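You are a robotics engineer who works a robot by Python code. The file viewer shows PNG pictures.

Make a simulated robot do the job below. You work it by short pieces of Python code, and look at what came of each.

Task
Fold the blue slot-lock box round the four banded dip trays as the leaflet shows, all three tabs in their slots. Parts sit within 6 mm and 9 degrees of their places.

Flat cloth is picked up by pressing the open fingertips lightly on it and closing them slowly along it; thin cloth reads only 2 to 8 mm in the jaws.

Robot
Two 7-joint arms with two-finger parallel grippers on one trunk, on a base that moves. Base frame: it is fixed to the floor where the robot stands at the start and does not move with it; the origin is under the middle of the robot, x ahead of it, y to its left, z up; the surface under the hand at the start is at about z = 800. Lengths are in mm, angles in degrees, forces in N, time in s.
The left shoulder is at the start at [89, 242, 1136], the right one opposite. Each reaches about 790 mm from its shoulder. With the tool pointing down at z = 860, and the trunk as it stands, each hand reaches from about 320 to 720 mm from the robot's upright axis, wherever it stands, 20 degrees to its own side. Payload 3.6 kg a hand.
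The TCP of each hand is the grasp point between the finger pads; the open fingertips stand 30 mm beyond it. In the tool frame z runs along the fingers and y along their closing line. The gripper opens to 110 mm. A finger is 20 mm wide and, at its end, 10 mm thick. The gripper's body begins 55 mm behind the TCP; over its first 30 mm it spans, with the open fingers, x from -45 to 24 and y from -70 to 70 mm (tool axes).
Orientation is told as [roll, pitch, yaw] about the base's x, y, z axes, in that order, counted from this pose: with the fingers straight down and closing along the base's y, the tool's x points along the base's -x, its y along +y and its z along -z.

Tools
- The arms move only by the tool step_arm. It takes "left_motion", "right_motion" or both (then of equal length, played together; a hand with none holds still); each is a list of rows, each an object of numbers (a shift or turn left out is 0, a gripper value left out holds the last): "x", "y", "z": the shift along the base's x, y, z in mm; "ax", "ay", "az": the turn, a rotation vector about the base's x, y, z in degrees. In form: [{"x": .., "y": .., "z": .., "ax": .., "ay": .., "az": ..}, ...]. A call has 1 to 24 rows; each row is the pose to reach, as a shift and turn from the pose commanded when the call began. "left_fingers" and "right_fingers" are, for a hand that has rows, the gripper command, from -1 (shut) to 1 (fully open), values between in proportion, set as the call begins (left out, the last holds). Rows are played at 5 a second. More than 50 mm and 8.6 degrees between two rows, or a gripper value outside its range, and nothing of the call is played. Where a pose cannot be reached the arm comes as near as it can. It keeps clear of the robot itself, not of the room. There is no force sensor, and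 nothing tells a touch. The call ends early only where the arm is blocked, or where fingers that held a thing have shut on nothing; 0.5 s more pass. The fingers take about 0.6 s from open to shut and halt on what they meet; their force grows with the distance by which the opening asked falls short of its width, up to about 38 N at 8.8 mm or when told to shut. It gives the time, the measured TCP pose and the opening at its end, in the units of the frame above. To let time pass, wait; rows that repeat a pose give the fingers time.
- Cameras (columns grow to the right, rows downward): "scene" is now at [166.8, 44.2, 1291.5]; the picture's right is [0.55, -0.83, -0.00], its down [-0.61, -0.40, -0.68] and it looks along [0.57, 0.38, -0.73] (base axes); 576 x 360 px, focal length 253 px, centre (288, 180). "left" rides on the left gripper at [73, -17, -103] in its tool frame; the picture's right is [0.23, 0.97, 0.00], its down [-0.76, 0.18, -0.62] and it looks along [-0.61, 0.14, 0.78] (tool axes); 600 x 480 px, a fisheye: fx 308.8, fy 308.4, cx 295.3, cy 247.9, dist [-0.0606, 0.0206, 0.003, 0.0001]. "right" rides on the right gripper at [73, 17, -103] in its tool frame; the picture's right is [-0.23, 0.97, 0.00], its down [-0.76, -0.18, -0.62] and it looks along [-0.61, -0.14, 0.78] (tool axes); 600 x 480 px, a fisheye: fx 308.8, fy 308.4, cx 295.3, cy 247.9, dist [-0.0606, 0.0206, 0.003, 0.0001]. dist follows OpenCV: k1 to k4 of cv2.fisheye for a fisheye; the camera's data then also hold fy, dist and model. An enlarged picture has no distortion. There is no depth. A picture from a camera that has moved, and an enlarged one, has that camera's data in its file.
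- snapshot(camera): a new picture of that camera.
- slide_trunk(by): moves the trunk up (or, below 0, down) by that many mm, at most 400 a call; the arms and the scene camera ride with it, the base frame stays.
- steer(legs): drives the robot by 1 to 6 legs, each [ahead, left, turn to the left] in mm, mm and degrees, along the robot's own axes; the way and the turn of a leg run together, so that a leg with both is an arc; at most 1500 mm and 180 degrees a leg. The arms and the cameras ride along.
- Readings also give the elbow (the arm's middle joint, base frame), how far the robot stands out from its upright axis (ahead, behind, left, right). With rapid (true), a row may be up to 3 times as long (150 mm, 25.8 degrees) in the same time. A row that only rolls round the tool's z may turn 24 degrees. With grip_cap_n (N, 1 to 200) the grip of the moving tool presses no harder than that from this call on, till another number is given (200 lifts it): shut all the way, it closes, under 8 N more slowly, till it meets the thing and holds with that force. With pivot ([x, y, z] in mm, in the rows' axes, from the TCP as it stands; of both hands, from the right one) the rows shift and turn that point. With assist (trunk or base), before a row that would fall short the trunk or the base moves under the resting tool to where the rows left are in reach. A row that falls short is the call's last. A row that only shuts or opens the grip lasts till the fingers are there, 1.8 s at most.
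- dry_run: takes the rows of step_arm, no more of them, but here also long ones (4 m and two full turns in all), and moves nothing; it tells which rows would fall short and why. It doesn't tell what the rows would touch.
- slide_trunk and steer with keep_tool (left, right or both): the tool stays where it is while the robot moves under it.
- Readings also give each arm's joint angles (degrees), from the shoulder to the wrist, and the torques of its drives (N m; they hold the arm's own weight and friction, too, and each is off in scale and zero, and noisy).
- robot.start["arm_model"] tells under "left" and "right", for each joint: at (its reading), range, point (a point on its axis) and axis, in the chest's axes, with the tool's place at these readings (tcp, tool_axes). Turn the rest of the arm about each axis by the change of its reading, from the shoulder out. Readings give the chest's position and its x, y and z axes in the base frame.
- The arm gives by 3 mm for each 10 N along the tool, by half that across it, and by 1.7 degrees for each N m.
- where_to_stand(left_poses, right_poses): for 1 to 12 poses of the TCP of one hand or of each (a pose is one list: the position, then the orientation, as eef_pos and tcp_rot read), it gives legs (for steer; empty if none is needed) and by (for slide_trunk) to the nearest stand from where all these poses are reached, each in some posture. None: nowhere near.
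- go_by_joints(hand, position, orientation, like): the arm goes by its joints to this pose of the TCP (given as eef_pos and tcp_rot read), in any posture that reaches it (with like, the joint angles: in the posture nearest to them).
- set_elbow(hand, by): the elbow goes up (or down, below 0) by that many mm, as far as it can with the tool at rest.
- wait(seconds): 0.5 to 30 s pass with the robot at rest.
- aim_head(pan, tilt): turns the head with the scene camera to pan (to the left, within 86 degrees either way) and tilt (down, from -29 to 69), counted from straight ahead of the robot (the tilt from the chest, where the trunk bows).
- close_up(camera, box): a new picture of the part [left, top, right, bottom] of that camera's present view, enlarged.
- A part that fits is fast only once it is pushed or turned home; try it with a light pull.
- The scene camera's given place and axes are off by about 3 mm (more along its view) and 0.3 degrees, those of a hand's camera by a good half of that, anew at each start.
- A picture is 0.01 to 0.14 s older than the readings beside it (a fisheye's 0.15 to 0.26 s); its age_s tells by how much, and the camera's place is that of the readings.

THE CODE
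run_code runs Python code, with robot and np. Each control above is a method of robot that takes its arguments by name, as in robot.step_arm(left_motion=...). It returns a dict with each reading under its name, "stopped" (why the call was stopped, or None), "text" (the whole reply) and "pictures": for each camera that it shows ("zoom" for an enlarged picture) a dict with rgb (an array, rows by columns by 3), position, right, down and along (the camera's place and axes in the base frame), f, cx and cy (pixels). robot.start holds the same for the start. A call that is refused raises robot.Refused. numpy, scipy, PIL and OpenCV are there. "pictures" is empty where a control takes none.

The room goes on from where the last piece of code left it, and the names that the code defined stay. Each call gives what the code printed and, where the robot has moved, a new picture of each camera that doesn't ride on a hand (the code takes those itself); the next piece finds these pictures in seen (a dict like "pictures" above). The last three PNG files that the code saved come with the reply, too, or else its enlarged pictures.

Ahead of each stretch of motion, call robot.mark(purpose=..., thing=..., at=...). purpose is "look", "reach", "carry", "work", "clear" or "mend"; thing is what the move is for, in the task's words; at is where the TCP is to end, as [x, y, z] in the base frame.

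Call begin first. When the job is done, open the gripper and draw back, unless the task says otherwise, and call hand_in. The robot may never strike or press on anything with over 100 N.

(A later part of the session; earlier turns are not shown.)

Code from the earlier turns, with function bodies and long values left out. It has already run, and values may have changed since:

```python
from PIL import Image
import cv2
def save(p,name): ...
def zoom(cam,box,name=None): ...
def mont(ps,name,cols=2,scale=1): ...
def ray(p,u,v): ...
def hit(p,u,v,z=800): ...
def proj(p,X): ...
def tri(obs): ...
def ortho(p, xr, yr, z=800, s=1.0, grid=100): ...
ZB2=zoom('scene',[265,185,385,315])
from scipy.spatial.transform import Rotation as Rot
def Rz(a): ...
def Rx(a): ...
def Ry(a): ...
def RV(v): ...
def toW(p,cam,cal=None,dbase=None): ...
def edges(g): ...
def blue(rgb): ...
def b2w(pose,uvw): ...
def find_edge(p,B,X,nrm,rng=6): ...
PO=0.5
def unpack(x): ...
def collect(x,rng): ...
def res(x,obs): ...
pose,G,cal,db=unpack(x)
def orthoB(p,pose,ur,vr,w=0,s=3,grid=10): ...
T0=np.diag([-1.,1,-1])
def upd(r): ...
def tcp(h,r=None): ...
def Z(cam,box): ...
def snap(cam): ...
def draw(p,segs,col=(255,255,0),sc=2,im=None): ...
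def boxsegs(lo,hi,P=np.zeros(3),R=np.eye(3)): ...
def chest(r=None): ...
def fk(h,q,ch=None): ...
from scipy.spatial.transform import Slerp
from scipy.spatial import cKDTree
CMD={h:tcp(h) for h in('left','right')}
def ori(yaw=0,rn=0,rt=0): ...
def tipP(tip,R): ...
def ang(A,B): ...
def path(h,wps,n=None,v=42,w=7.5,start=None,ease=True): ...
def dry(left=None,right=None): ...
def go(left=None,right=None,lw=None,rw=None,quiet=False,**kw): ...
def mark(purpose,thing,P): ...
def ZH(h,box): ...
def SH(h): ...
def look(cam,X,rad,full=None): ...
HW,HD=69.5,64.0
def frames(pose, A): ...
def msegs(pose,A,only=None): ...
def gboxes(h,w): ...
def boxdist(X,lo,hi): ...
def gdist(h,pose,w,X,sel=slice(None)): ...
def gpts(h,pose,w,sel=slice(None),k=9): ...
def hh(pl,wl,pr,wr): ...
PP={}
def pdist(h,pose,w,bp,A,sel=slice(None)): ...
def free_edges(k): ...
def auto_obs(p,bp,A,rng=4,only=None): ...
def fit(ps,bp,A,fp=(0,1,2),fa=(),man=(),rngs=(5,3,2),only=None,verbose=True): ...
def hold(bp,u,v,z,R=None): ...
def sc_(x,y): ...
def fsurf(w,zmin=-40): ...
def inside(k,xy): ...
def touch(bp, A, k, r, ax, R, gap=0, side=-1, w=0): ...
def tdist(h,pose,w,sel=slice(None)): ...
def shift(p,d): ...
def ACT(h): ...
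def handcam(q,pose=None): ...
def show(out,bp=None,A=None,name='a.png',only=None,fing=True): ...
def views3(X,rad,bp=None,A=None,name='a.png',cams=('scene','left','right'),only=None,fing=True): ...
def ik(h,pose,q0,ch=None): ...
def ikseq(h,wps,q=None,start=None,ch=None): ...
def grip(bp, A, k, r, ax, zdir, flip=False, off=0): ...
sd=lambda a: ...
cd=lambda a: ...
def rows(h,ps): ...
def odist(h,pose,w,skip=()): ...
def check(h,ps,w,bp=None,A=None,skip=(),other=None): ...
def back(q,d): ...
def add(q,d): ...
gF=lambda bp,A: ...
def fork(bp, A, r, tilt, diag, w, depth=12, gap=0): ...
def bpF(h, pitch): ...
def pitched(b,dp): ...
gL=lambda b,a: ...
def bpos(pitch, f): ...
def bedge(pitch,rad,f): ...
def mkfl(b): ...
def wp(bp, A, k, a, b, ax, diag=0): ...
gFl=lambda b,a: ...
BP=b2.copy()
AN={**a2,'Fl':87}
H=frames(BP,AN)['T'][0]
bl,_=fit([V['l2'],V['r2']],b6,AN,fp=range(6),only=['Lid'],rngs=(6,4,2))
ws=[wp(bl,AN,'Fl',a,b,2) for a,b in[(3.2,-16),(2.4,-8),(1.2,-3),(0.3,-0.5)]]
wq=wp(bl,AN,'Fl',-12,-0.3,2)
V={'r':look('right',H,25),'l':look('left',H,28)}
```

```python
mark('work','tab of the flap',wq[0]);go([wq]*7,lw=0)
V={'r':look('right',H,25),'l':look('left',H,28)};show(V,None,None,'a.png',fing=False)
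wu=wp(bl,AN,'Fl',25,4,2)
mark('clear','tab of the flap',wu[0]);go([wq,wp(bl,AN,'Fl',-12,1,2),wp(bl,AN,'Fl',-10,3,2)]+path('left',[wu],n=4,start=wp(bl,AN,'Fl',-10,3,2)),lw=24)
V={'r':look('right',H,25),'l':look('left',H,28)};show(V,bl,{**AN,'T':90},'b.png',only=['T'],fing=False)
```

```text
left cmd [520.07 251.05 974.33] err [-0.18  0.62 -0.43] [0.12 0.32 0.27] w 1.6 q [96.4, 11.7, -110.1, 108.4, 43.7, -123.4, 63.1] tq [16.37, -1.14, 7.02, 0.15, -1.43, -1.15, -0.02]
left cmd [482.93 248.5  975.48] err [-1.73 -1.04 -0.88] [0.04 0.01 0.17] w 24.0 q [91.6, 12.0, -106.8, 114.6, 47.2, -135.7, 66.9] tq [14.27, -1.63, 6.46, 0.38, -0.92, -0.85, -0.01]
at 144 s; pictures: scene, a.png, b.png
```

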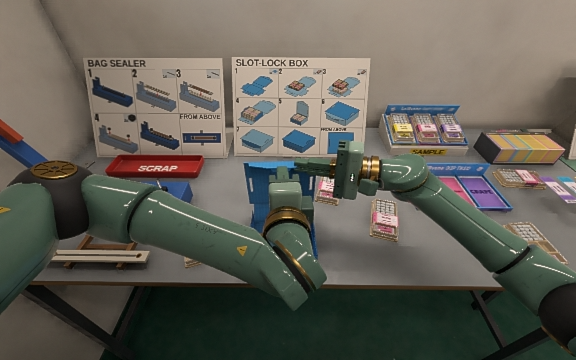

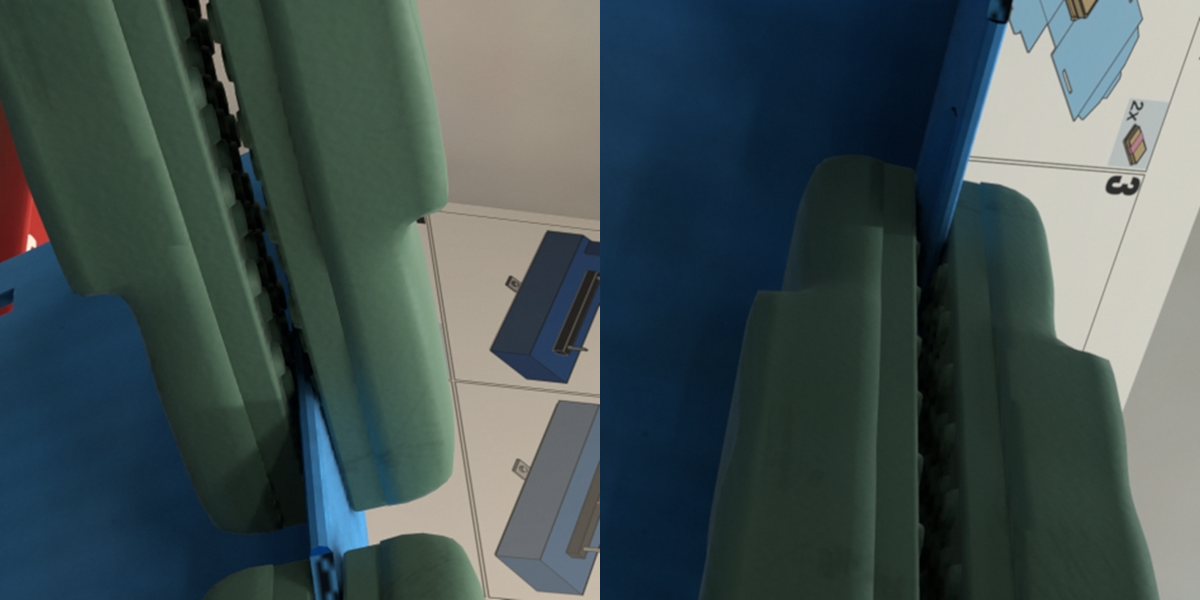

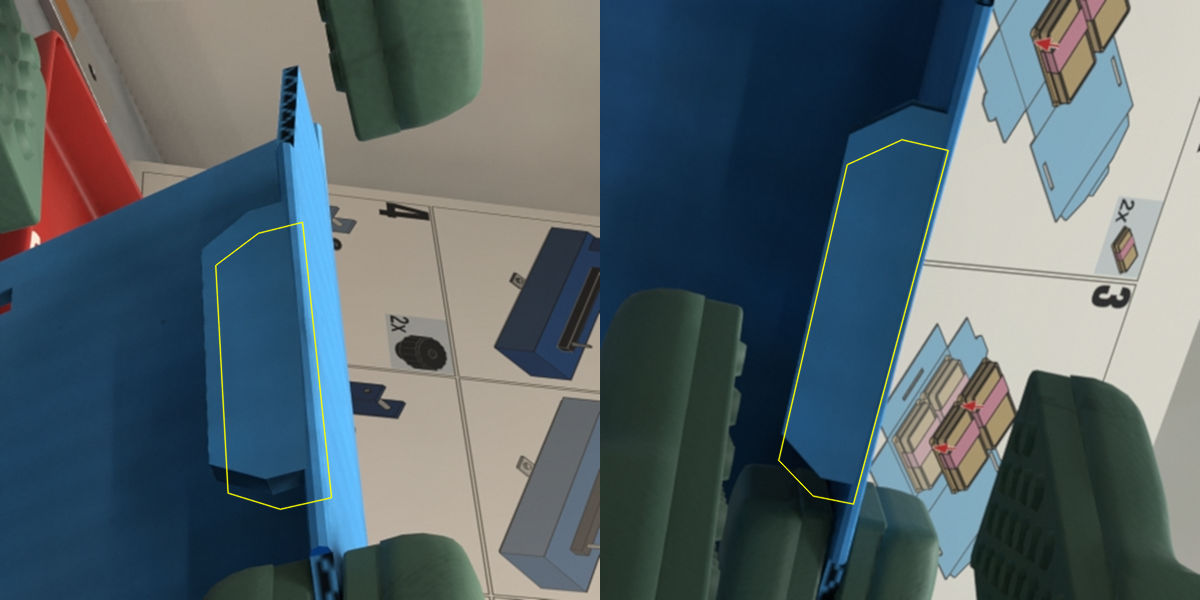

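```python
AN['T']=88
def rotabout(q,O,axis,a):
    Q=RV(np.array(axis)*a);return (O+Q@(q[0]-O),Q@q[1])
o,M=frames(BP,AN)['Fl']
pr=path('right',[rotabout(CMD['right'],o,M[:,1],a) for a in(11,22)],w=5)
Lpark=tipP([430,430,990],ori(-60,rn=-10))
pl=path('left',[add(back(CMD['left'],20),[0,50,10]),Lpark])
print(pr[-1][1][:,0],len(pl),dry(left=pl));check('left',pl[::3],24,BP,AN,other=pr)
mark('work','flap of the lid',pr[-1][0]);go(pl,pr)
V={'s':look('scene',[490,245,880],130),'l':look('left',[500,260,900],130)};show(V,BP,{**AN,'Fl':65},'a.png')
```

```text
[-0.84  0.24  0.49] 17 every row is in reach
0 [504. 270. 976.] tab 131.4 ('grape', 143) [('T', 30.6), ('Fl', 32.7), ('Lid', 57.1)] hh 50
1 [482. 333. 986.] tab 159.5 ('grape', 151) [('Fl', 61.1), ('T', 73.5), ('Lid', 75.9)] hh 114
2 [467. 375. 988.] tab 169.1 ('grape', 146) [('Fl', 87.1), ('Lid', 91.5), ('T', 114.8)] hh 158
3 [453. 407. 989.] tab 175.0 ('grape', 149) [('Lid', 114.9), ('Fl', 115.0), ('SL', 142.2)] hh 192
4 [440. 426. 989.] tab 182.2 ('grape', 156) [('Lid', 133.8), ('Fl', 135.5), ('SL', 158.2)] hh 214
5 [431. 430. 990.] tab 187.3 ('sealer', 158) [('Lid', 142.9), ('Fl', 144.4), ('SL', 166.8)] hh 222
left cmd [ 430.    435.21 1019.54] err [-0.72 -0.28 -0.94] [-0.04  0.16  0.09] w 24.0 q [103.8, 49.9, -80.2, 108.1, 137.6, -112.7, 35.8] tq [15.04, -1.13, 6.46, -1.08, 0.0, 0.01, -0.02]
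right cmd [546.44 193.9  978.3 ] err [-1.23  0.43  0.4 ] [-0.02  0.08 -0.22] w 1.0 q [63.6, 31.8, -53.9, 83.9, -69.1, 49.3, -140.0] tq [14.5, 1.04, 5.56, 2.36, 0.6, -0.33, 0.01]
at 148 s; pictures: scene, a.png
```

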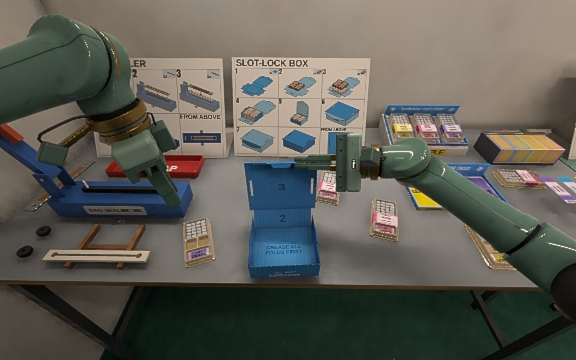

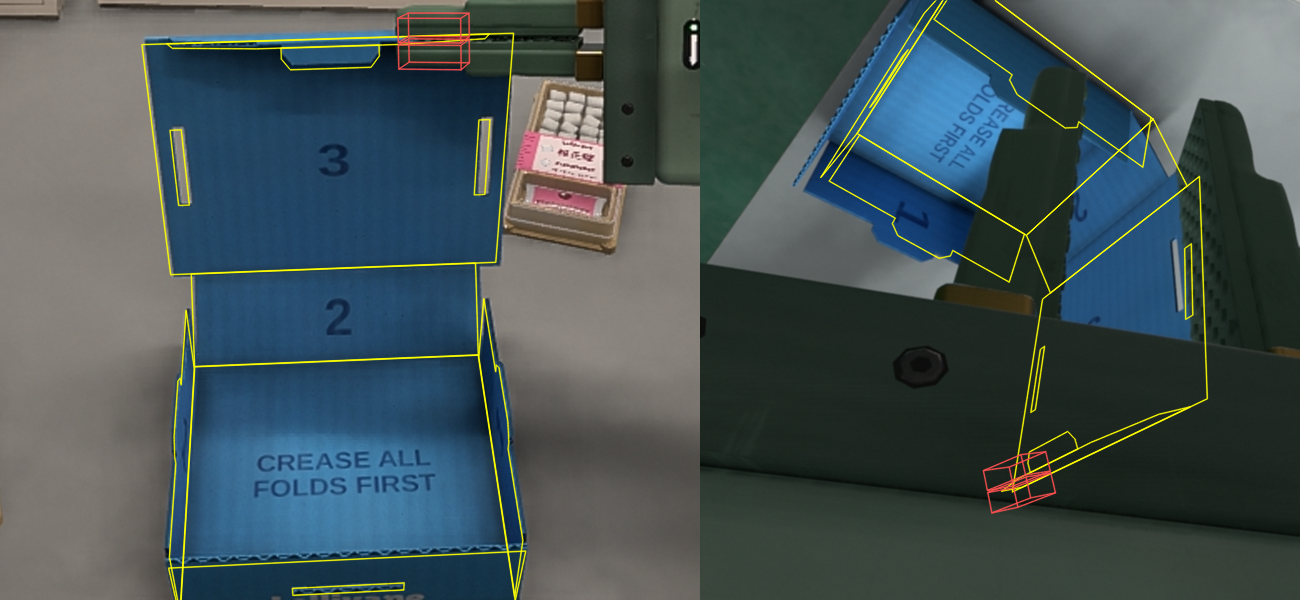

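```python
q=back(CMD['right'],70)
mark('clear','flap of the lid',q[0]);go(right=[CMD['right']]*2+path('right',[q],v=22),rw=34)
V={'s':look('scene',[480,245,870],145),'l':look('left',[480,260,860],140),'r':look('right',[540,250,940],90)};show(V,BP,{**AN,'Fl':77},'a.png')
TA=look('scene',[657,122,812],60);TB=look('scene',[543,-3,812],60)
mont([TA,TB],'b.png',cols=1,scale=2)
```

```text
right cmd [533.1  125.98 988.75] err [-0.74  0.71  1.05] [ 0.01  0.18 -0.32] w 34.1 q [60.5, 41.2, -49.2, 88.6, -65.5, 55.1, -143.8] tq [13.5, 2.51, 5.3, 2.05, 0.71, -0.09, -0.08]
at 150 s; pictures: scene, a.png, b.png
```

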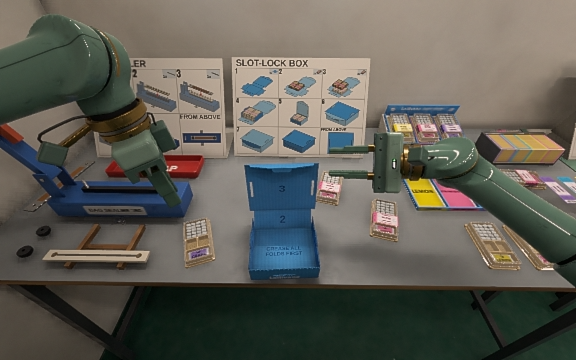

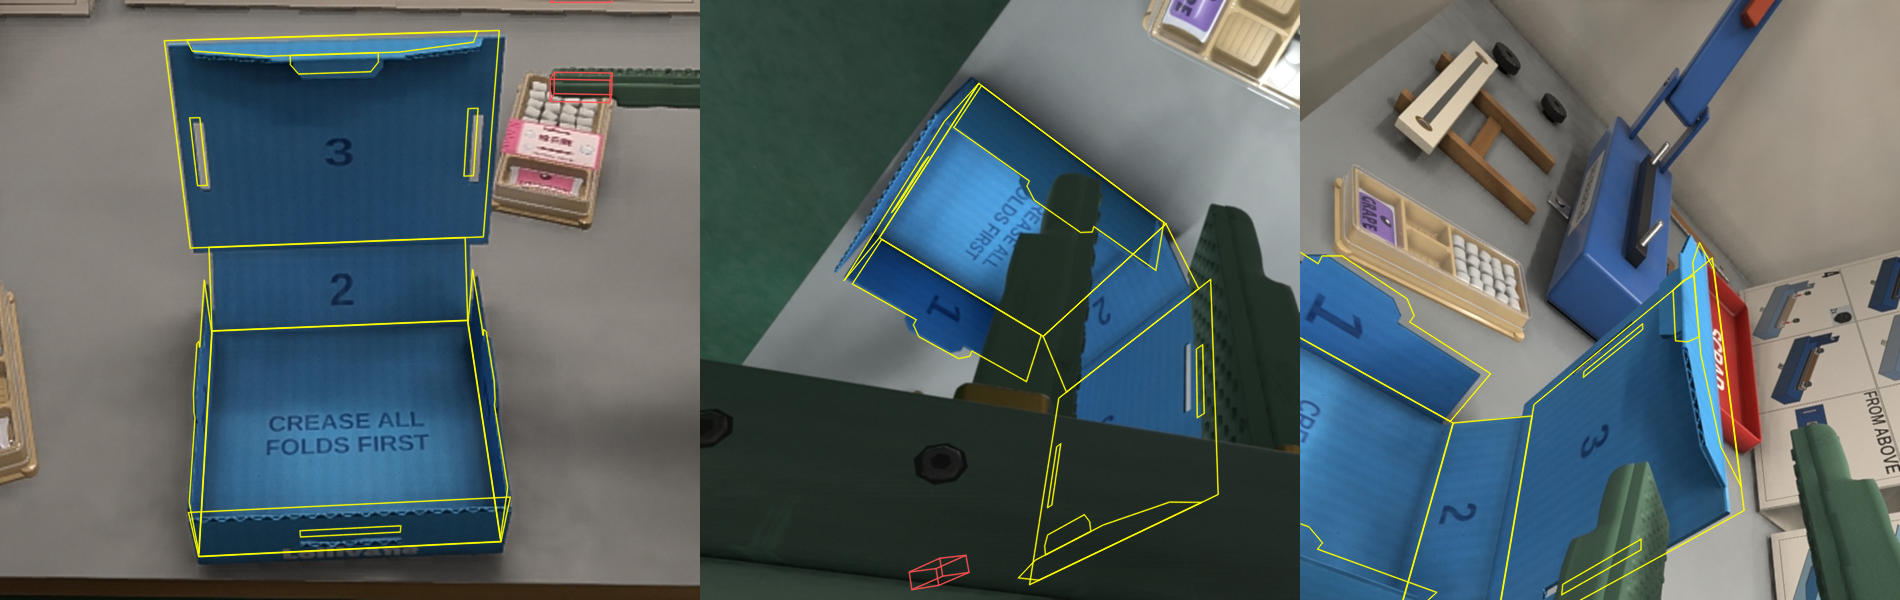

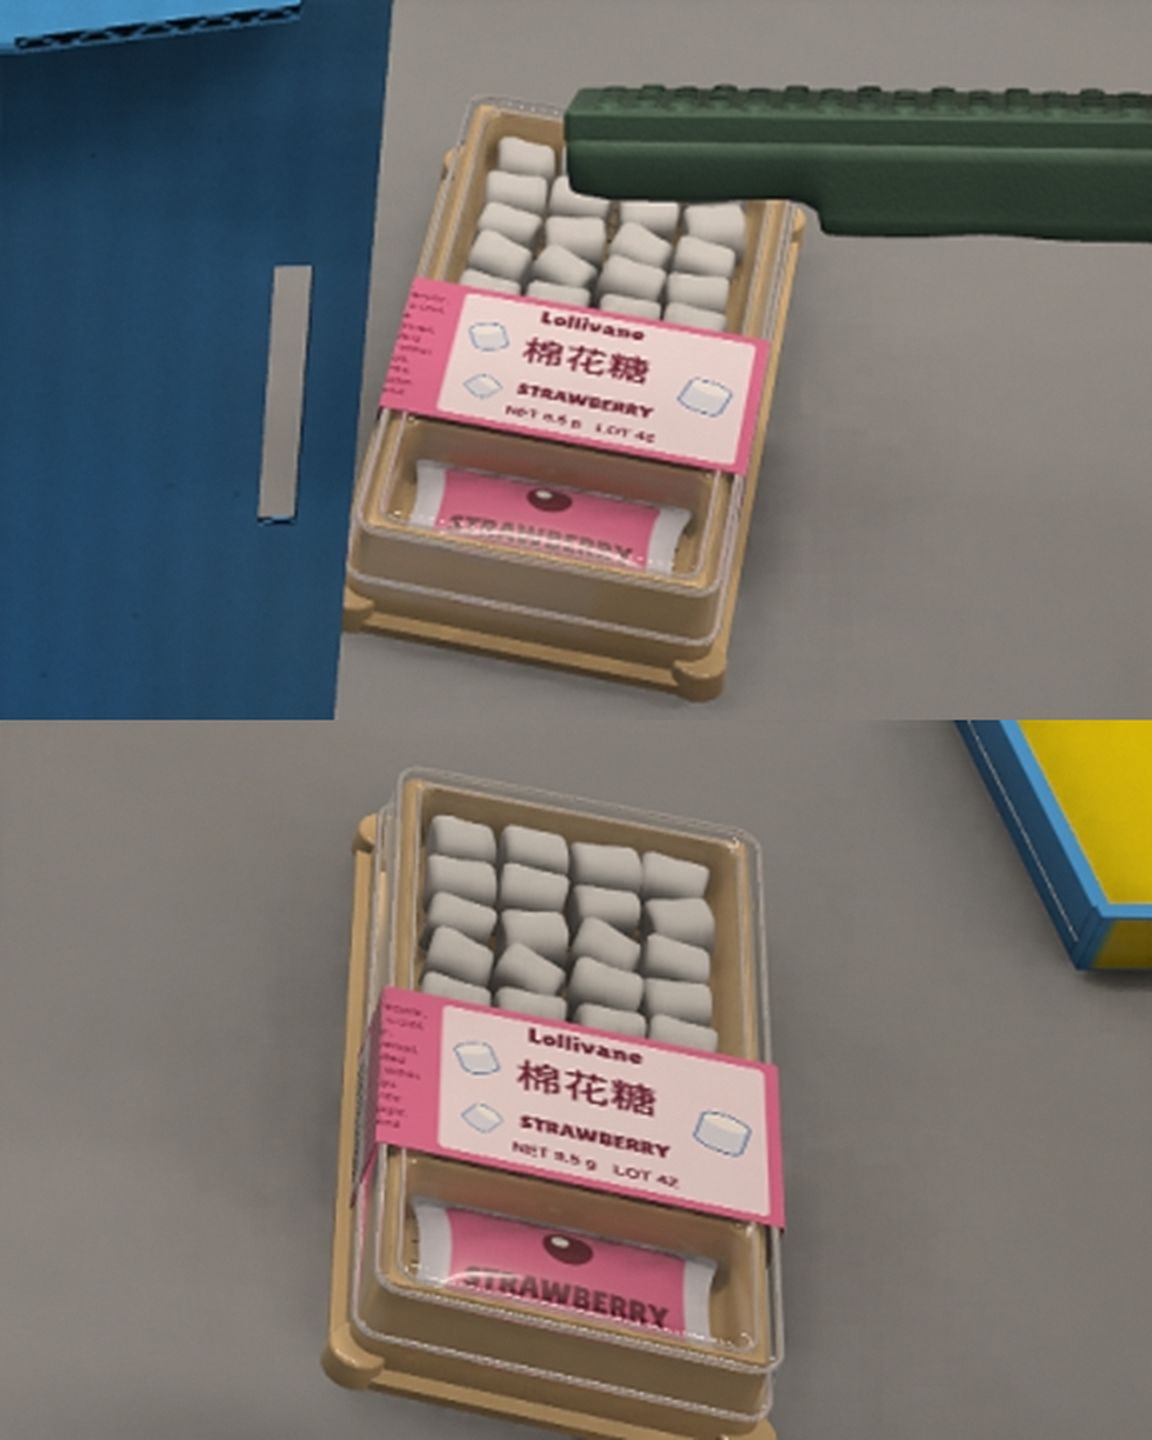

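```python
s_,r_,l_=V['s'],V['r'],V['l']
man=[(s_,'Lid',(132,-79.5),sc_(504,37)),(s_,'Lid',(132,79.5),sc_(167,43)),(s_,'Lid',(0,-79.5),sc_(488,244)),(s_,'Lid',(0,79.5),sc_(191,252)),(s_,'F',(0,HW),sc_(503,552)),(s_,'F',(0,-HW),sc_(198,563))]
BP,AN=fit([s_,r_],BP,{**AN,'Fl':77},fp=(0,1,2),fa=['K','Lid','F'],only=['K','Lid','F','SL','SR'],man=man,rngs=(4,3,2))
A0=toW(ZB2,'scene',dbase=db)
for n_,a,b in[('RL',(957,268),(414,278)),('FL',(909,297),(380,406)),('FR',(1013,381),(744,476)),('RR',(1058,350),(769,341)),('fFR',(956,430),(702,668)),('fRR',(1123,334),(795,220))]:
    print(n_,*tri([(A0,a[0]/2,a[1]/2),(TA,b[0]/2,b[1]/2)]))
def tsegs(tp,z0=800):
    Q=Rz(tp[2]);O=np.array([tp[0],tp[1],z0]);sg=[]
    for (u0,u1,hw,z) in TR:
        c=[O+Q@[u,v,z] for u,v in((u0,-hw),(u1,-hw),(u1,hw),(u0,hw))];sg+=list(zip(c,c[1:]+c[:1]))
    return sg
for z in(819,821,823):
    print(z,[hit(TB,u/2,v/2,z)[:2] for u,v in[(384,268),(778,346),(784,508),(375,423)]])
r2=look('right',frames(BP,AN)['Fl'][0]+[-10,0,-5],35);show({'r':r2,'s':s_},BP,AN,'a.png')
ims=[orthoB(TB,[541,2,-14.5,z],(-75,75),(-50,50),s=5) for z in(821,803)]+[orthoB(A0,[657,122,-14.5,z],(-75,75),(-50,50),s=5) for z in(821,803)]
mont(ims,'b.png',cols=4)
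```

```text
fit [451.73 246.97   2.93 800.75] {'F': 88.9, 'K': 47.2, 'Lid': 37.2, 'SR': 90.5, 'SL': 90, 'Fl': 77, 'T': 88} n {'SL': 17, 'F': 14, 'K': 6, 'Lid': 46, 'SR': 12} rms 0.51
RL [668.39 148.89 820.54] [0.5, 0.5]
FL [638.06 156.75 819.16] [0.2, 0.2]
FR [621.67 101.17 821.56] [0.8, 0.8]
RR [648.1   93.97 825.78] [0.5, 0.5]
fFR [593.81 109.59 806.91] [0.5, 0.5]
fRR [697.65  79.71 807.94] [0.1, 0.1]
819 [array([556.31,  24.47]), array([541.17, -32.27]), array([510.03, -23.35]), array([525.35,  33.34])]
821 [array([554.55,  25.36]), array([539.47, -31.16]), array([508.45, -22.27]), array([523.71,  34.18])]
823 [array([552.78,  26.24]), array([537.77, -30.04]), array([506.88, -21.19]), array([522.08,  35.03])]
at 150 s; pictures: a.png, b.png
```

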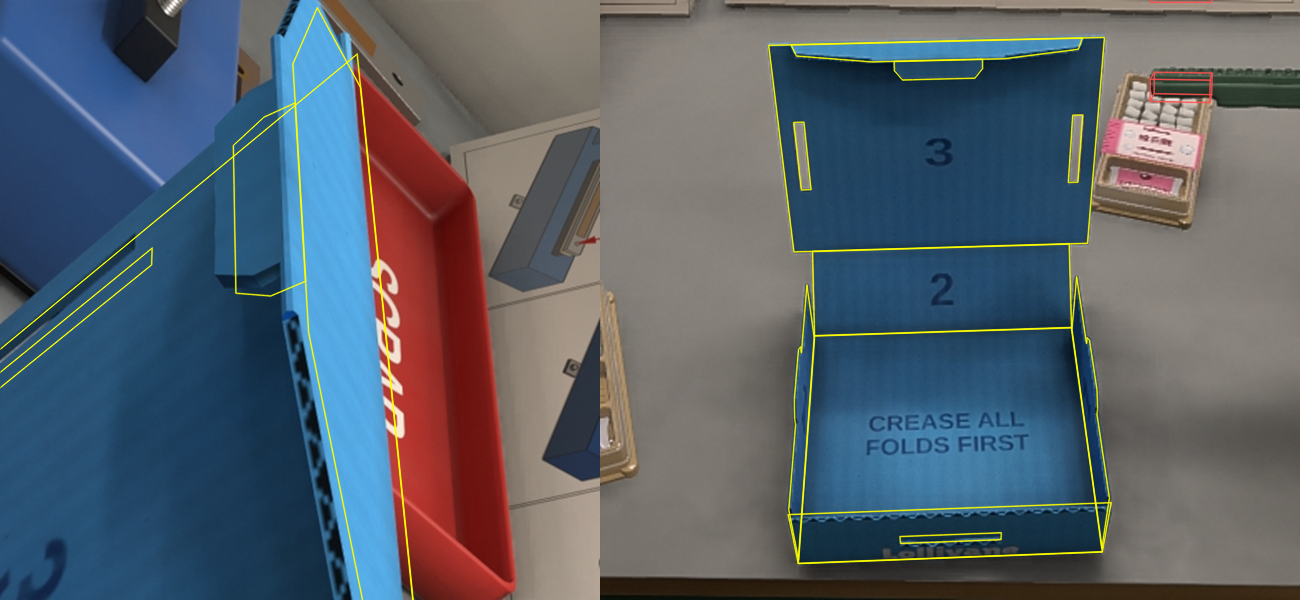

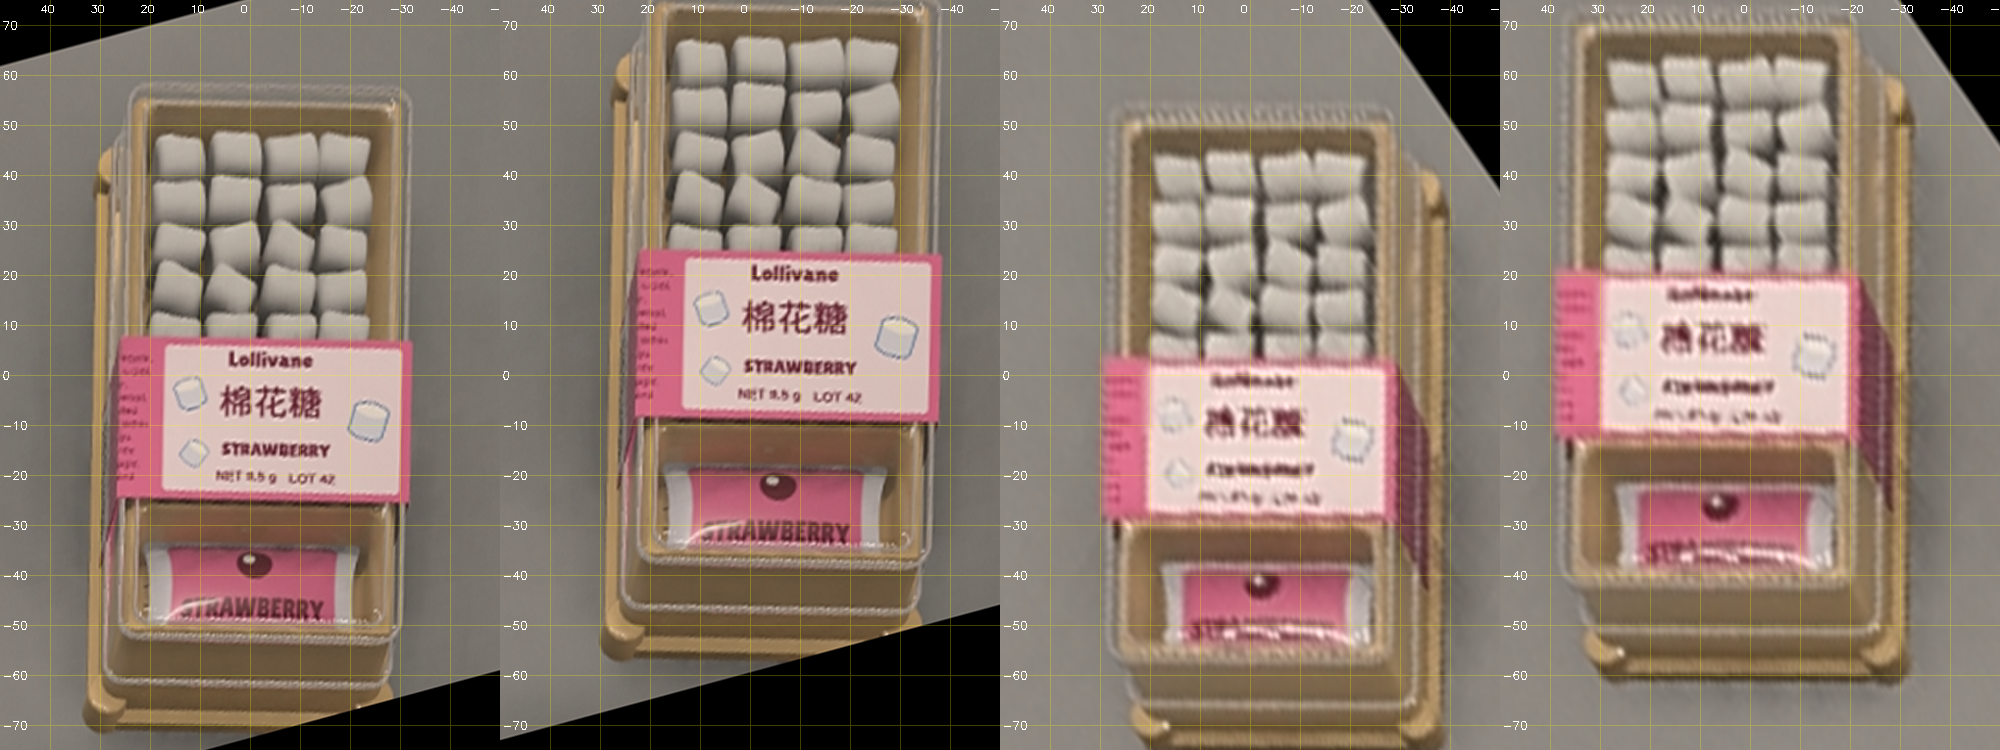

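```python
AN.update(F=86,Fl=77);BP[0]-=.5
TR=[(-60,60,32.5,2),(-55.5,55.5,28.5,21),(-27.5,4.5,29.2,21)]
RO=ori(BP[2],rn=24);LO=Rz(BP[2])@ori(-75,rn=-24)
def opn(k,Rr,ax): return [touch(BP,{k:th},k,r_,ax,Rr,g,side=1) for th,r_,g in[(90,41,6),(78,41,0),(66,41,0)]]
wr=opn('SR',RO,-2);wl=opn('SL',LO,2)
pr=path('right',[tipP([490,135,940],Slerp([0,1],Rot.from_matrix([CMD['right'][1],RO]))(.5).as_matrix()),add(wr[0],[0,-4,34]),wr[0]]);pl=path('left',[add(wl[0],[0,6,36]),wl[0]],n=len(pr))
check('right',pr,0,BP,AN,other=pl);check('left',pl[-5:],0,BP,AN);print(dry(pl,pr))
```

```text
0 [533. 151. 981.] tab 126.6 ('B', 102) [('Lid', 33.2), ('Fl', 38.4), ('T', 78.8)] hh 262
1 [524. 145. 974.] tab 129.0 ('B', 103) [('Lid', 39.9), ('Fl', 43.6), ('T', 83.8)] hh 246
2 [514. 141. 966.] tab 131.2 ('B', 105) [('Lid', 46.9), ('Fl', 48.7), ('T', 87.9)] hh 230
3 [505. 138. 957.] tab 133.2 ('B', 107) [('Lid', 54.3), ('Fl', 54.9), ('T', 91.7)] hh 212
4 [497. 136. 948.] tab 135.1 ('B', 109) [('Lid', 61.3), ('Fl', 62.5), ('T', 95.7)] hh 196
5 [488. 135. 938.] tab 128.5 ('B', 111) [('Lid', 68.0), ('Fl', 71.1), ('SR', 90.0)] hh 181
6 [479. 141. 929.] tab 120.3 ('B', 113) [('Lid', 72.8), ('Fl', 77.4), ('SR', 79.1)] hh 161
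7 [469. 155. 919.] tab 111.9 ('B', 115) [('SR', 64.4), ('Fl', 71.3), ('Lid', 73.4)] hh 135
8 [461. 172. 909.] tab 102.2 ('B', 118) [('SR', 48.3), ('Fl', 55.8), ('Lid', 65.2)] hh 110
9 [454. 187. 895.] tab 90.2 ('B', 122) [('SR', 33.7), ('Fl', 47.7), ('T', 55.3)] hh 87
10 [452. 196. 879.] tab 74.4 ('B', 123) [('SR', 20.2), ('Fl', 42.0), ('T', 43.5)] hh 65
11 [452. 200. 856.] tab 52.1 ('B', 109) [('SR', 9.6), ('T', 40.9), ('Fl', 42.2)] hh 56
12 [452. 201. 842.] tab 37.5 ('B', 98) [('SR', 2.9), ('B', 36.0), ('T', 42.9)] hh 54
0 [447. 303. 893.] tab 88.2 ('grape', 109) [('Fl', 26.4), ('SL', 31.8), ('Lid', 43.5)]
1 [447. 297. 879.] tab 73.6 ('grape', 107) [('SL', 19.1), ('Fl', 23.7), ('T', 40.6)]
2 [447. 293. 862.] tab 57.1 ('grape', 103) [('SL', 11.2), ('Fl', 24.8), ('Lid', 39.6)]
3 [447. 291. 848.] tab 43.3 ('grape', 89) [('SL', 7.3), ('Fl', 26.0), ('Lid', 38.4)]
4 [447. 290. 842.] tab 36.8 ('grape', 83) [('SL', 4.1), ('Fl', 26.6), ('B', 35.3)]
every row is in reach
at 150 s; pictures: scene
```

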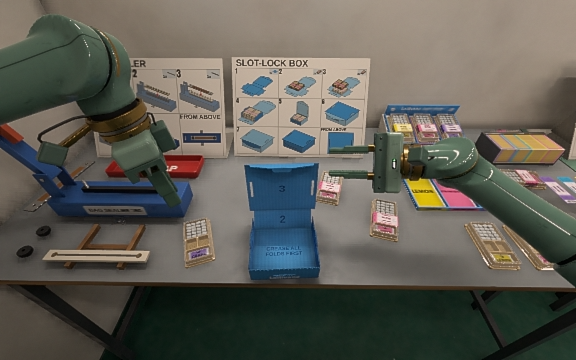

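```python
def opn(k,Rr,ax): return [touch(BP,{k:th},k,r_,ax,Rr,g,side=1) for th,r_,g in[(90,43,7),(78,42,0),(65,42,0)]]
wr=opn('SR',RO,-2);wl=opn('SL',LO,2)
pr=path('right',[tipP([490,135,940],Slerp([0,1],Rot.from_matrix([CMD['right'][1],RO]))(.5).as_matrix()),add(wr[0],[0,-4,32]),wr[0]]);pl=path('left',[add(wl[0],[0,6,34]),wl[0]],n=len(pr))
mark('reach','side walls of the box',wr[0][0]);go(pl,pr,lw=0,rw=0)
mark('work','side walls of the box',wr[-1][0]);go(path('left',wl[1:],n=5),path('right',wr[1:],n=5))
V={'s':look('scene',[450,247,830],90),'r':look('right',[450,230,830],90)};show(V,BP,{**AN,'SL':65,'SR':65},'a.png')
TPA=np.array([655.8,122.6,-15.3]);TPB=np.array([542.7,-1.5,-15.3])
def gT(tp,z0,tilt=0,u=-11,depth=7):
    # grip across the tray's band; z0 is the tray's underside
    Rr=Rz(tp[2])@Ry(-tilt)@T0
    return tipP(np.array([tp[0],tp[1],z0+21-depth+10*abs(sd(tilt))])+Rz(tp[2])@[u,0,0],Rr)
for tl in(0,10,18): print(tl,dry(right=[add(gT(TPA,800,tl),[0,0,50]),gT(TPA,800,tl)]))
```

```text
left cmd [446.4  302.23 871.16] err [-2.11 -0.1   0.34] [0.34 0.05 0.15] w 0.0 q [77.3, 34.0, -75.3, 101.5, 106.0, -86.7, 15.8] tq [14.71, 0.59, 6.87, 1.91, -0.05, 0.33, -0.02]
right cmd [451.57 189.06 871.16] err [0.18 1.61 0.84] [-0.07 -0.01  0.02] w 0.1 q [87.0, 30.3, -87.6, 97.7, -114.7, 76.6, -138.8] tq [14.06, 0.05, 5.9, 1.14, 0.21, -0.45, 0.03]
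left cmd [444.75 334.42 871.71] err [-2.06 -0.65  1.59] [0.34 0.05 0.15] w 0.0 q [76.5, 39.0, -74.2, 103.4, 107.7, -86.7, 12.5] tq [15.0, 0.64, 6.53, 1.48, 0.06, 0.19, 0.02]
right cmd [453.2  157.3  870.78] err [-0.01  1.25  0.82] [-0.07 -0.01  0.02] w 0.1 q [86.8, 35.3, -87.5, 99.6, -113.1, 76.3, -142.1] tq [14.56, 0.4, 5.87, 1.1, 0.2, -0.26, 0.06]
0 right hand would fall short: row 1, 2 (row 1: joint 7 at its end (1 is at the shoulder); short by 20.0 mm and 3.0 degrees; the last pose is in reach with the trunk moved by -150.0 mm; with assist the robot looks for a place from which the rows are in reach)
10 every row is in reach
18 every row is in reach
at 154 s; pictures: scene, a.png
```

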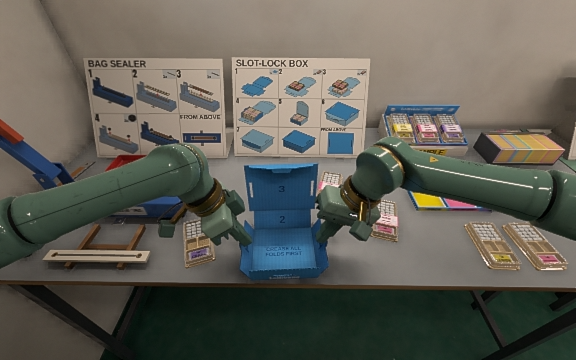

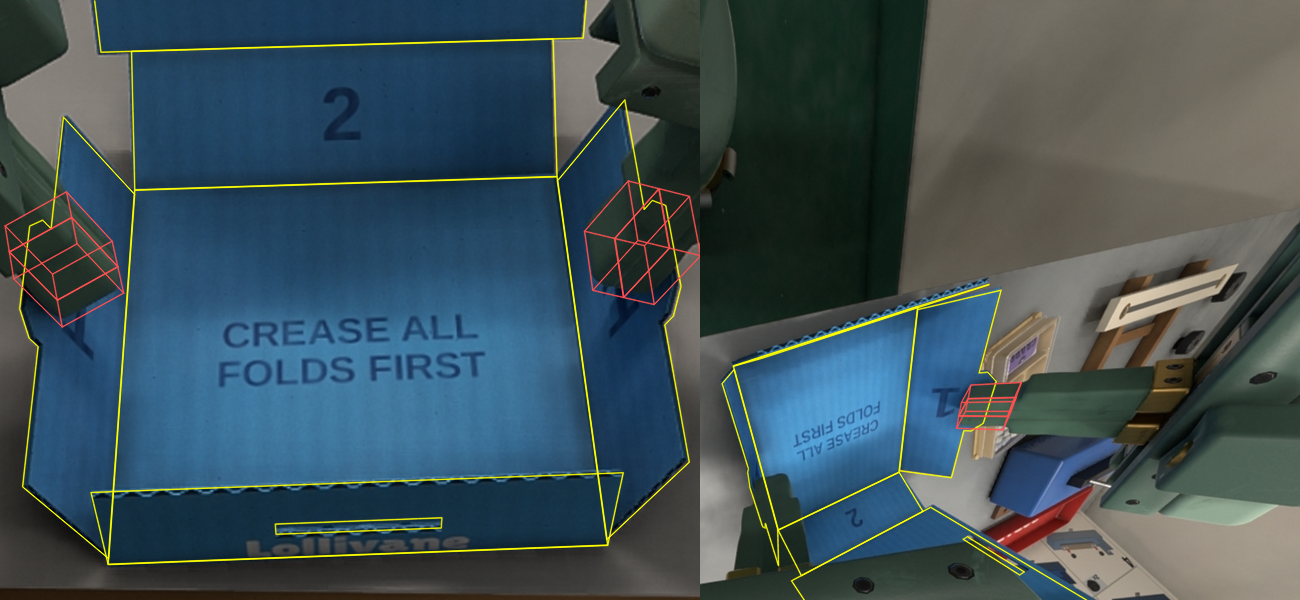

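```python
for dt in(0,15,25,30):
    for tl,u in((12,-11),(20,-11)):
        g=gT(TPA,800,tl,u,9);print(dt,tl,[min(pdist('right',add(g,[0,0,z]),80,BP+[0,dt,0,0],AN).values()) for z in(0,30)])
```

```text
0 12 [-14.8, -12.7]
0 20 [-16.8, -6.4]
15 12 [-2.6, -1.7]
15 20 [-3.1, -2.2]
25 12 [6.9, 7.9]
25 20 [6.5, 7.3]
30 12 [11.7, 12.7]
30 20 [11.4, 12.2]
at 154 s; pictures: none, as the robot has not moved
```

```python
mark('carry','blue slot-lock box',CMD['right'][0]+[0,31,0])
l1=add(CMD['left'],[0,30,0]);r1=add(CMD['right'],[0,33,0])
l2=add(l1,[0,-7,24]);r2=add(r1,[0,7,24])
go(path('left',[l1],n=5)+path('left',[add(l1,[0,-6,3]),l2],start=l1,n=3),path('right',[r1],n=5)+path('right',[add(r1,[0,6,3]),r2],start=r1,n=3),quiet=True)
s_=look('scene',[480,275,860],140);r_=look('right',[450,260,830],90)
BP,AN=fit([s_],BP+[0,30,0,0],{**AN,'SL':71,'SR':71},fp=(0,1,2),fa=['SL','SR'],rngs=(6,4,2))
show({'s':s_,'r':r_},BP,AN,'a.png')
gA=gT(TPA,800,12,-11,9);preA=add(gA,[0,0,32])
pr=path('right',[tipP([480,110,885],ori(-5,rn=16)),tipP([580,95,875],ori(-12,rn=8,rt=-8)),preA],v=36)
Lpark=tipP([420,440,930],ori(-30,rn=-10));pl=path('left',[Lpark],n=10)
check('right',pr,78,BP,AN);print(dry(right=pr+[gA]))
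```

```text
fit [447.03 274.86  -0.46 800.75] {'F': 86, 'K': 47.2, 'Lid': 37.2, 'SR': 71.2, 'SL': 71.4, 'Fl': 77, 'T': 88} n {'SL': 12, 'F': 1, 'K': 4, 'Lid': 13, 'SR': 10} rms 0.21
0 [454. 185. 873.] tab 53.7 ('B', 97) [('SR', 37.7), ('Fl', 40.2), ('Lid', 55.3)]
1 [461. 146. 880.] tab 63.3 ('B', 68) [('SR', 40.3), ('Fl', 50.6), ('Lid', 54.1)]
2 [472. 118. 884.] tab 69.5 ('B', 52) [('SR', 50.8), ('Lid', 61.1), ('Fl', 66.8)]
3 [488. 107. 885.] tab 71.8 ('B', 47) [('SR', 58.7), ('Lid', 60.2), ('Fl', 72.0)]
4 [520. 101. 882.] tab 71.0 ('B', 46) [('Lid', 48.4), ('SR', 64.5), ('Fl', 69.9)]
5 [558.  97. 878.] tab 68.2 ('B', 45) [('Lid', 47.8), ('Fl', 64.0), ('SR', 78.6)]
6 [590.  95. 873.] tab 64.6 ('B', 45) [('Lid', 48.1), ('Fl', 58.3), ('K', 88.7)]
7 [618. 105. 862.] tab 56.8 ('A', 37) [('Lid', 40.2), ('Fl', 50.2), ('T', 91.6)]
8 [637. 118. 851.] tab 48.3 ('A', 24) [('Lid', 14.8), ('Fl', 25.5), ('T', 67.8)]
9 [645. 126. 846.] tab 44.0 ('A', 18) [('Lid', 2.2), ('Fl', 12.9), ('T', 55.6)]
every row is in reach
at 156 s; pictures: scene, a.png
```

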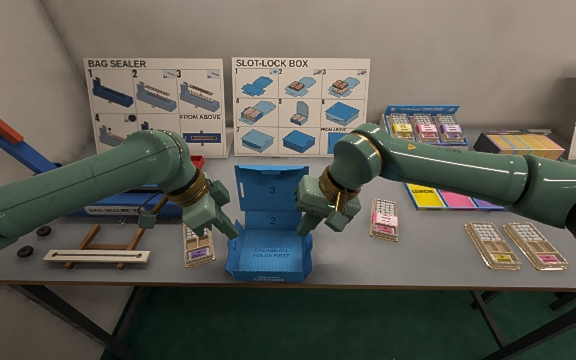

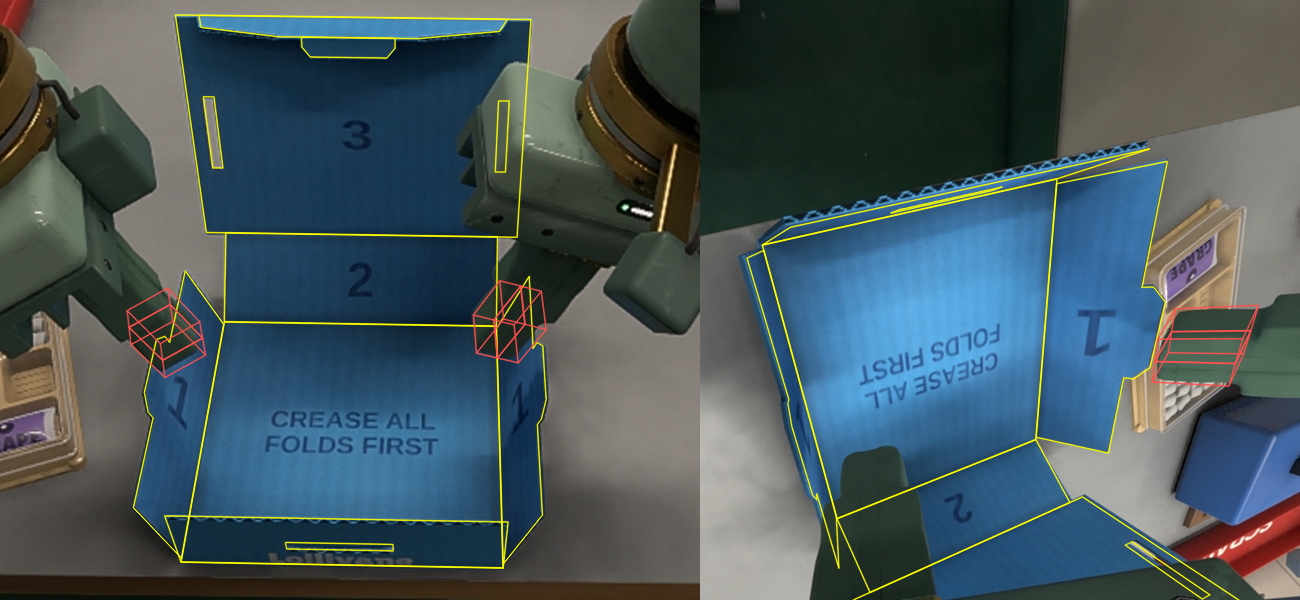

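```python
gA=gT(TPA+[0,-2,5],800,12,-11,9);preA=add(gA,[0,0,30])
pr=path('right',[tipP([480,115,890],ori(-5,rn=16)),tipP([580,98,878],ori(-9,rn=8,rt=-8)),preA],v=34)
print([min(pdist('right',q,80,BP,AN).values()) for q in pr+[gA]])
mark('reach','banded dip tray',gA[0]);go(pl,pr,rw=80,lw=80)
def tview(h,tp,z0=800,name='a.png',extra=[]):
    p=look(h,[tp[0],tp[1],z0+15],75)
    im=draw(p,tsegs(tp,z0),sc=1.25);o=orthoB(p,[tp[0],tp[1],tp[2],z0+21],(-75,75),(-50,50),s=5)
    Image.fromarray(np.concatenate([im,o]+extra,1)).save(name);return p
def band(p,tp,z0=800):
    # pose of the tray from the white label and the pink band on its top
    s=5;us=np.arange(30,-50,-1/s);vs=np.arange(45,-45,-1/s);U,Vv=np.meshgrid(us,vs,indexing='ij')
    uv=(proj(p,b2w([tp[0],tp[1],tp[2],z0+21],np.stack([U,Vv,0*U],-1)))-PO).astype(np.float32)
    return cv2.remap(p['rgb'],uv[...,0],uv[...,1],cv2.INTER_LINEAR)
pA=tview('right',TPA)
```

```text
[35.3, 43.1, 51.5, 57.8, 48.0, 43.4, 46.4, 44.7, 40.4, 23.5, 14.4, 13.9]
left cmd [420.   445.21 959.54] err [-1.69  0.33 -0.34] [-0.21 -0.13  0.01] w 80.0 q [97.0, 53.8, -82.9, 112.4, 126.9, -103.6, 60.2] tq [13.26, -0.49, 6.55, -0.41, -0.04, 0.08, -0.06]
right cmd [638.84 123.68 873.42] err [-1.06  0.58  0.88] [-0.23  0.35 -0.16] w 80.0 q [96.6, 5.4, -99.6, 40.7, -119.2, 85.7, -156.5] tq [19.19, 0.14, 3.47, -0.66, -0.08, -0.38, -0.01]
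at 159 s; pictures: scene, a.png
```

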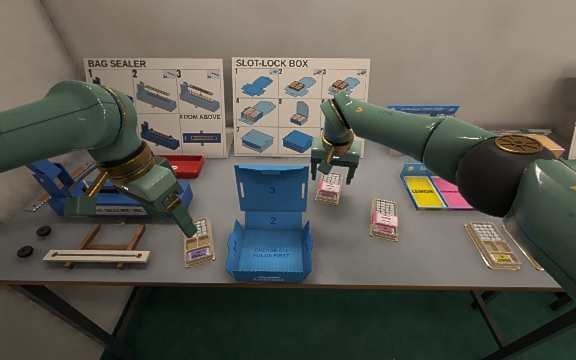

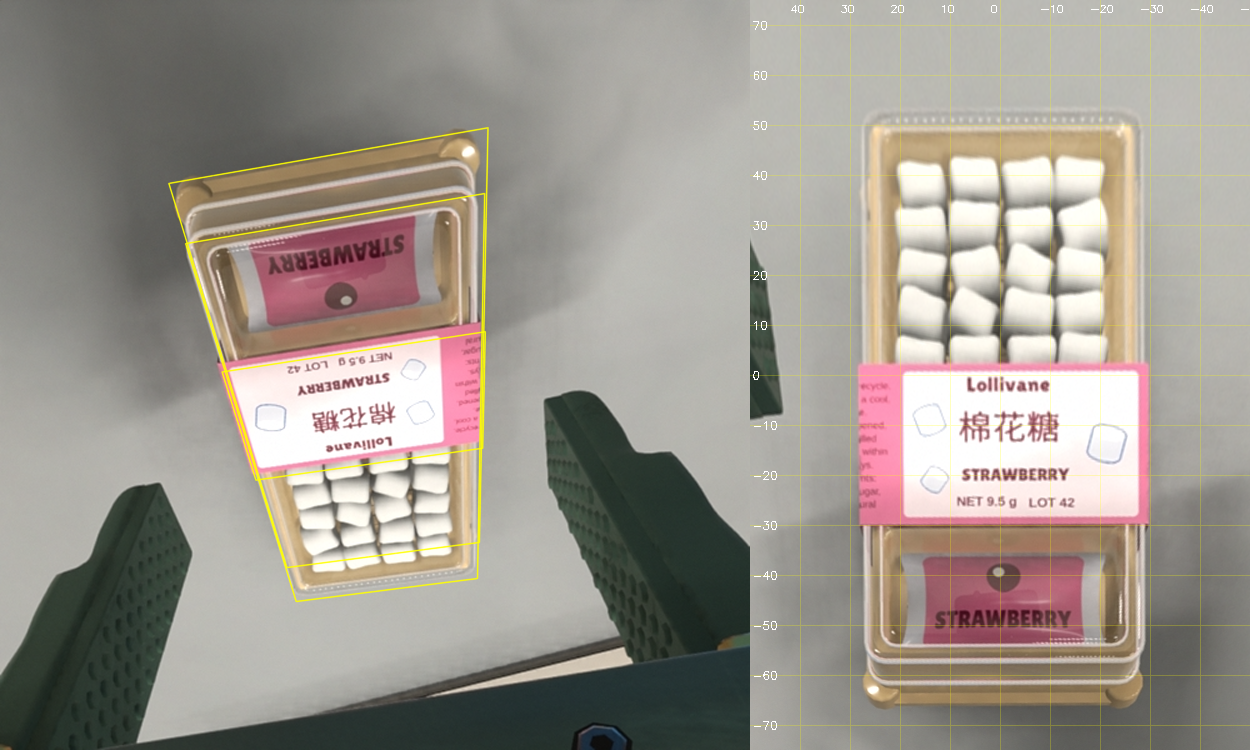

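```python
def toff(tp,du,dv,dy=0): return np.r_[np.array(tp[:2])+(Rz(tp[2])@[du,dv,0])[:2],tp[2]+dy]
TPA=toff(TPA,-2.2,-.6);TPA5=TPA+[0,-.5,5]
gA=gT(TPA5,800,12,-11,9)
go(right=path('right',[gA],n=4));go(right=[gA],rw=0,grip_cap_n=18)
def slot(bp,v,u=0): return toff(bp[:3],u,v)
T1=slot(BP,33.3);pT1=gT(T1,801.5,12,-11,9)
def carry(tp,z0): return gT(tp,z0,12,-11,9)
ws=[carry(TPA5+[-3,-6,0],822),carry([590,100,-8],852),carry([470,115,-3],866),carry([432,200,0],870),carry(T1+[-6,-8,0],864),carry(T1+[0,0,0],848)]
pr=path('right',ws,v=34)
def tpts(q,gq,tp,z0):
    X=np.concatenate([np.linspace(a,b,12) for a,b in tsegs(tp,z0)]+[np.linspace(a,b,12)-[0,0,2] for a,b in tsegs(tp,z0)[:4]]);return (X-gq[0])@gq[1]@q[1].T+q[0]
def tclear(q,gq,tp,z0,bp,A):
    X=tpts(q,gq,tp,z0);Y=np.concatenate([o+PP[k]@M.T for k,(o,M) in frames(bp,A).items()]);return round(float(cKDTree(Y).query(X)[0].min()),1)
print([(min(pdist('right',q,58,BP,AN).values()),tclear(q,gA,TPA5,800,BP,AN),round(hh(CMD['left'],80,q,58))) for q in pr],dry(right=pr))
pA=tview('right',TPA5)
```

```text
right cmd [636.56 125.18 843.42] err [-1.56  2.07  0.38] [-0.19  0.03 -0.04] w 80.0 q [93.5, 4.1, -99.7, 38.3, -119.5, 82.3, -155.6] tq [18.27, -0.37, 3.37, -0.41, -0.1, -0.32, 0.04]
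right cmd [636.56 125.18 843.42] err [-1.91  2.27  0.88] [-0.13 -0.18  0.08] w 57.1 q [93.5, 4.4, -99.8, 38.9, -119.6, 82.2, -155.2] tq [18.68, -0.89, 3.49, -0.88, -0.07, -0.23, -0.04]
[(17.6, 68.5, 226), (29.6, 60.7, 226), (25.4, 53.0, 226), (31.1, 53.9, 226), (33.7, 52.1, 225), (36.5, 45.2, 216), (44.0, 42.6, 211), (39.5, 39.3, 207), (28.8, 23.5, 187), (32.1, 21.3, 156), (36.0, 24.8, 125), (32.0, 20.2, 94), (47.6, 23.2, 61), (40.9, 20.2, 34), (26.3, 13.7, 23), (16.2, 7.6, 26)] every row is in reach
at 162 s; pictures: scene, a.png
```

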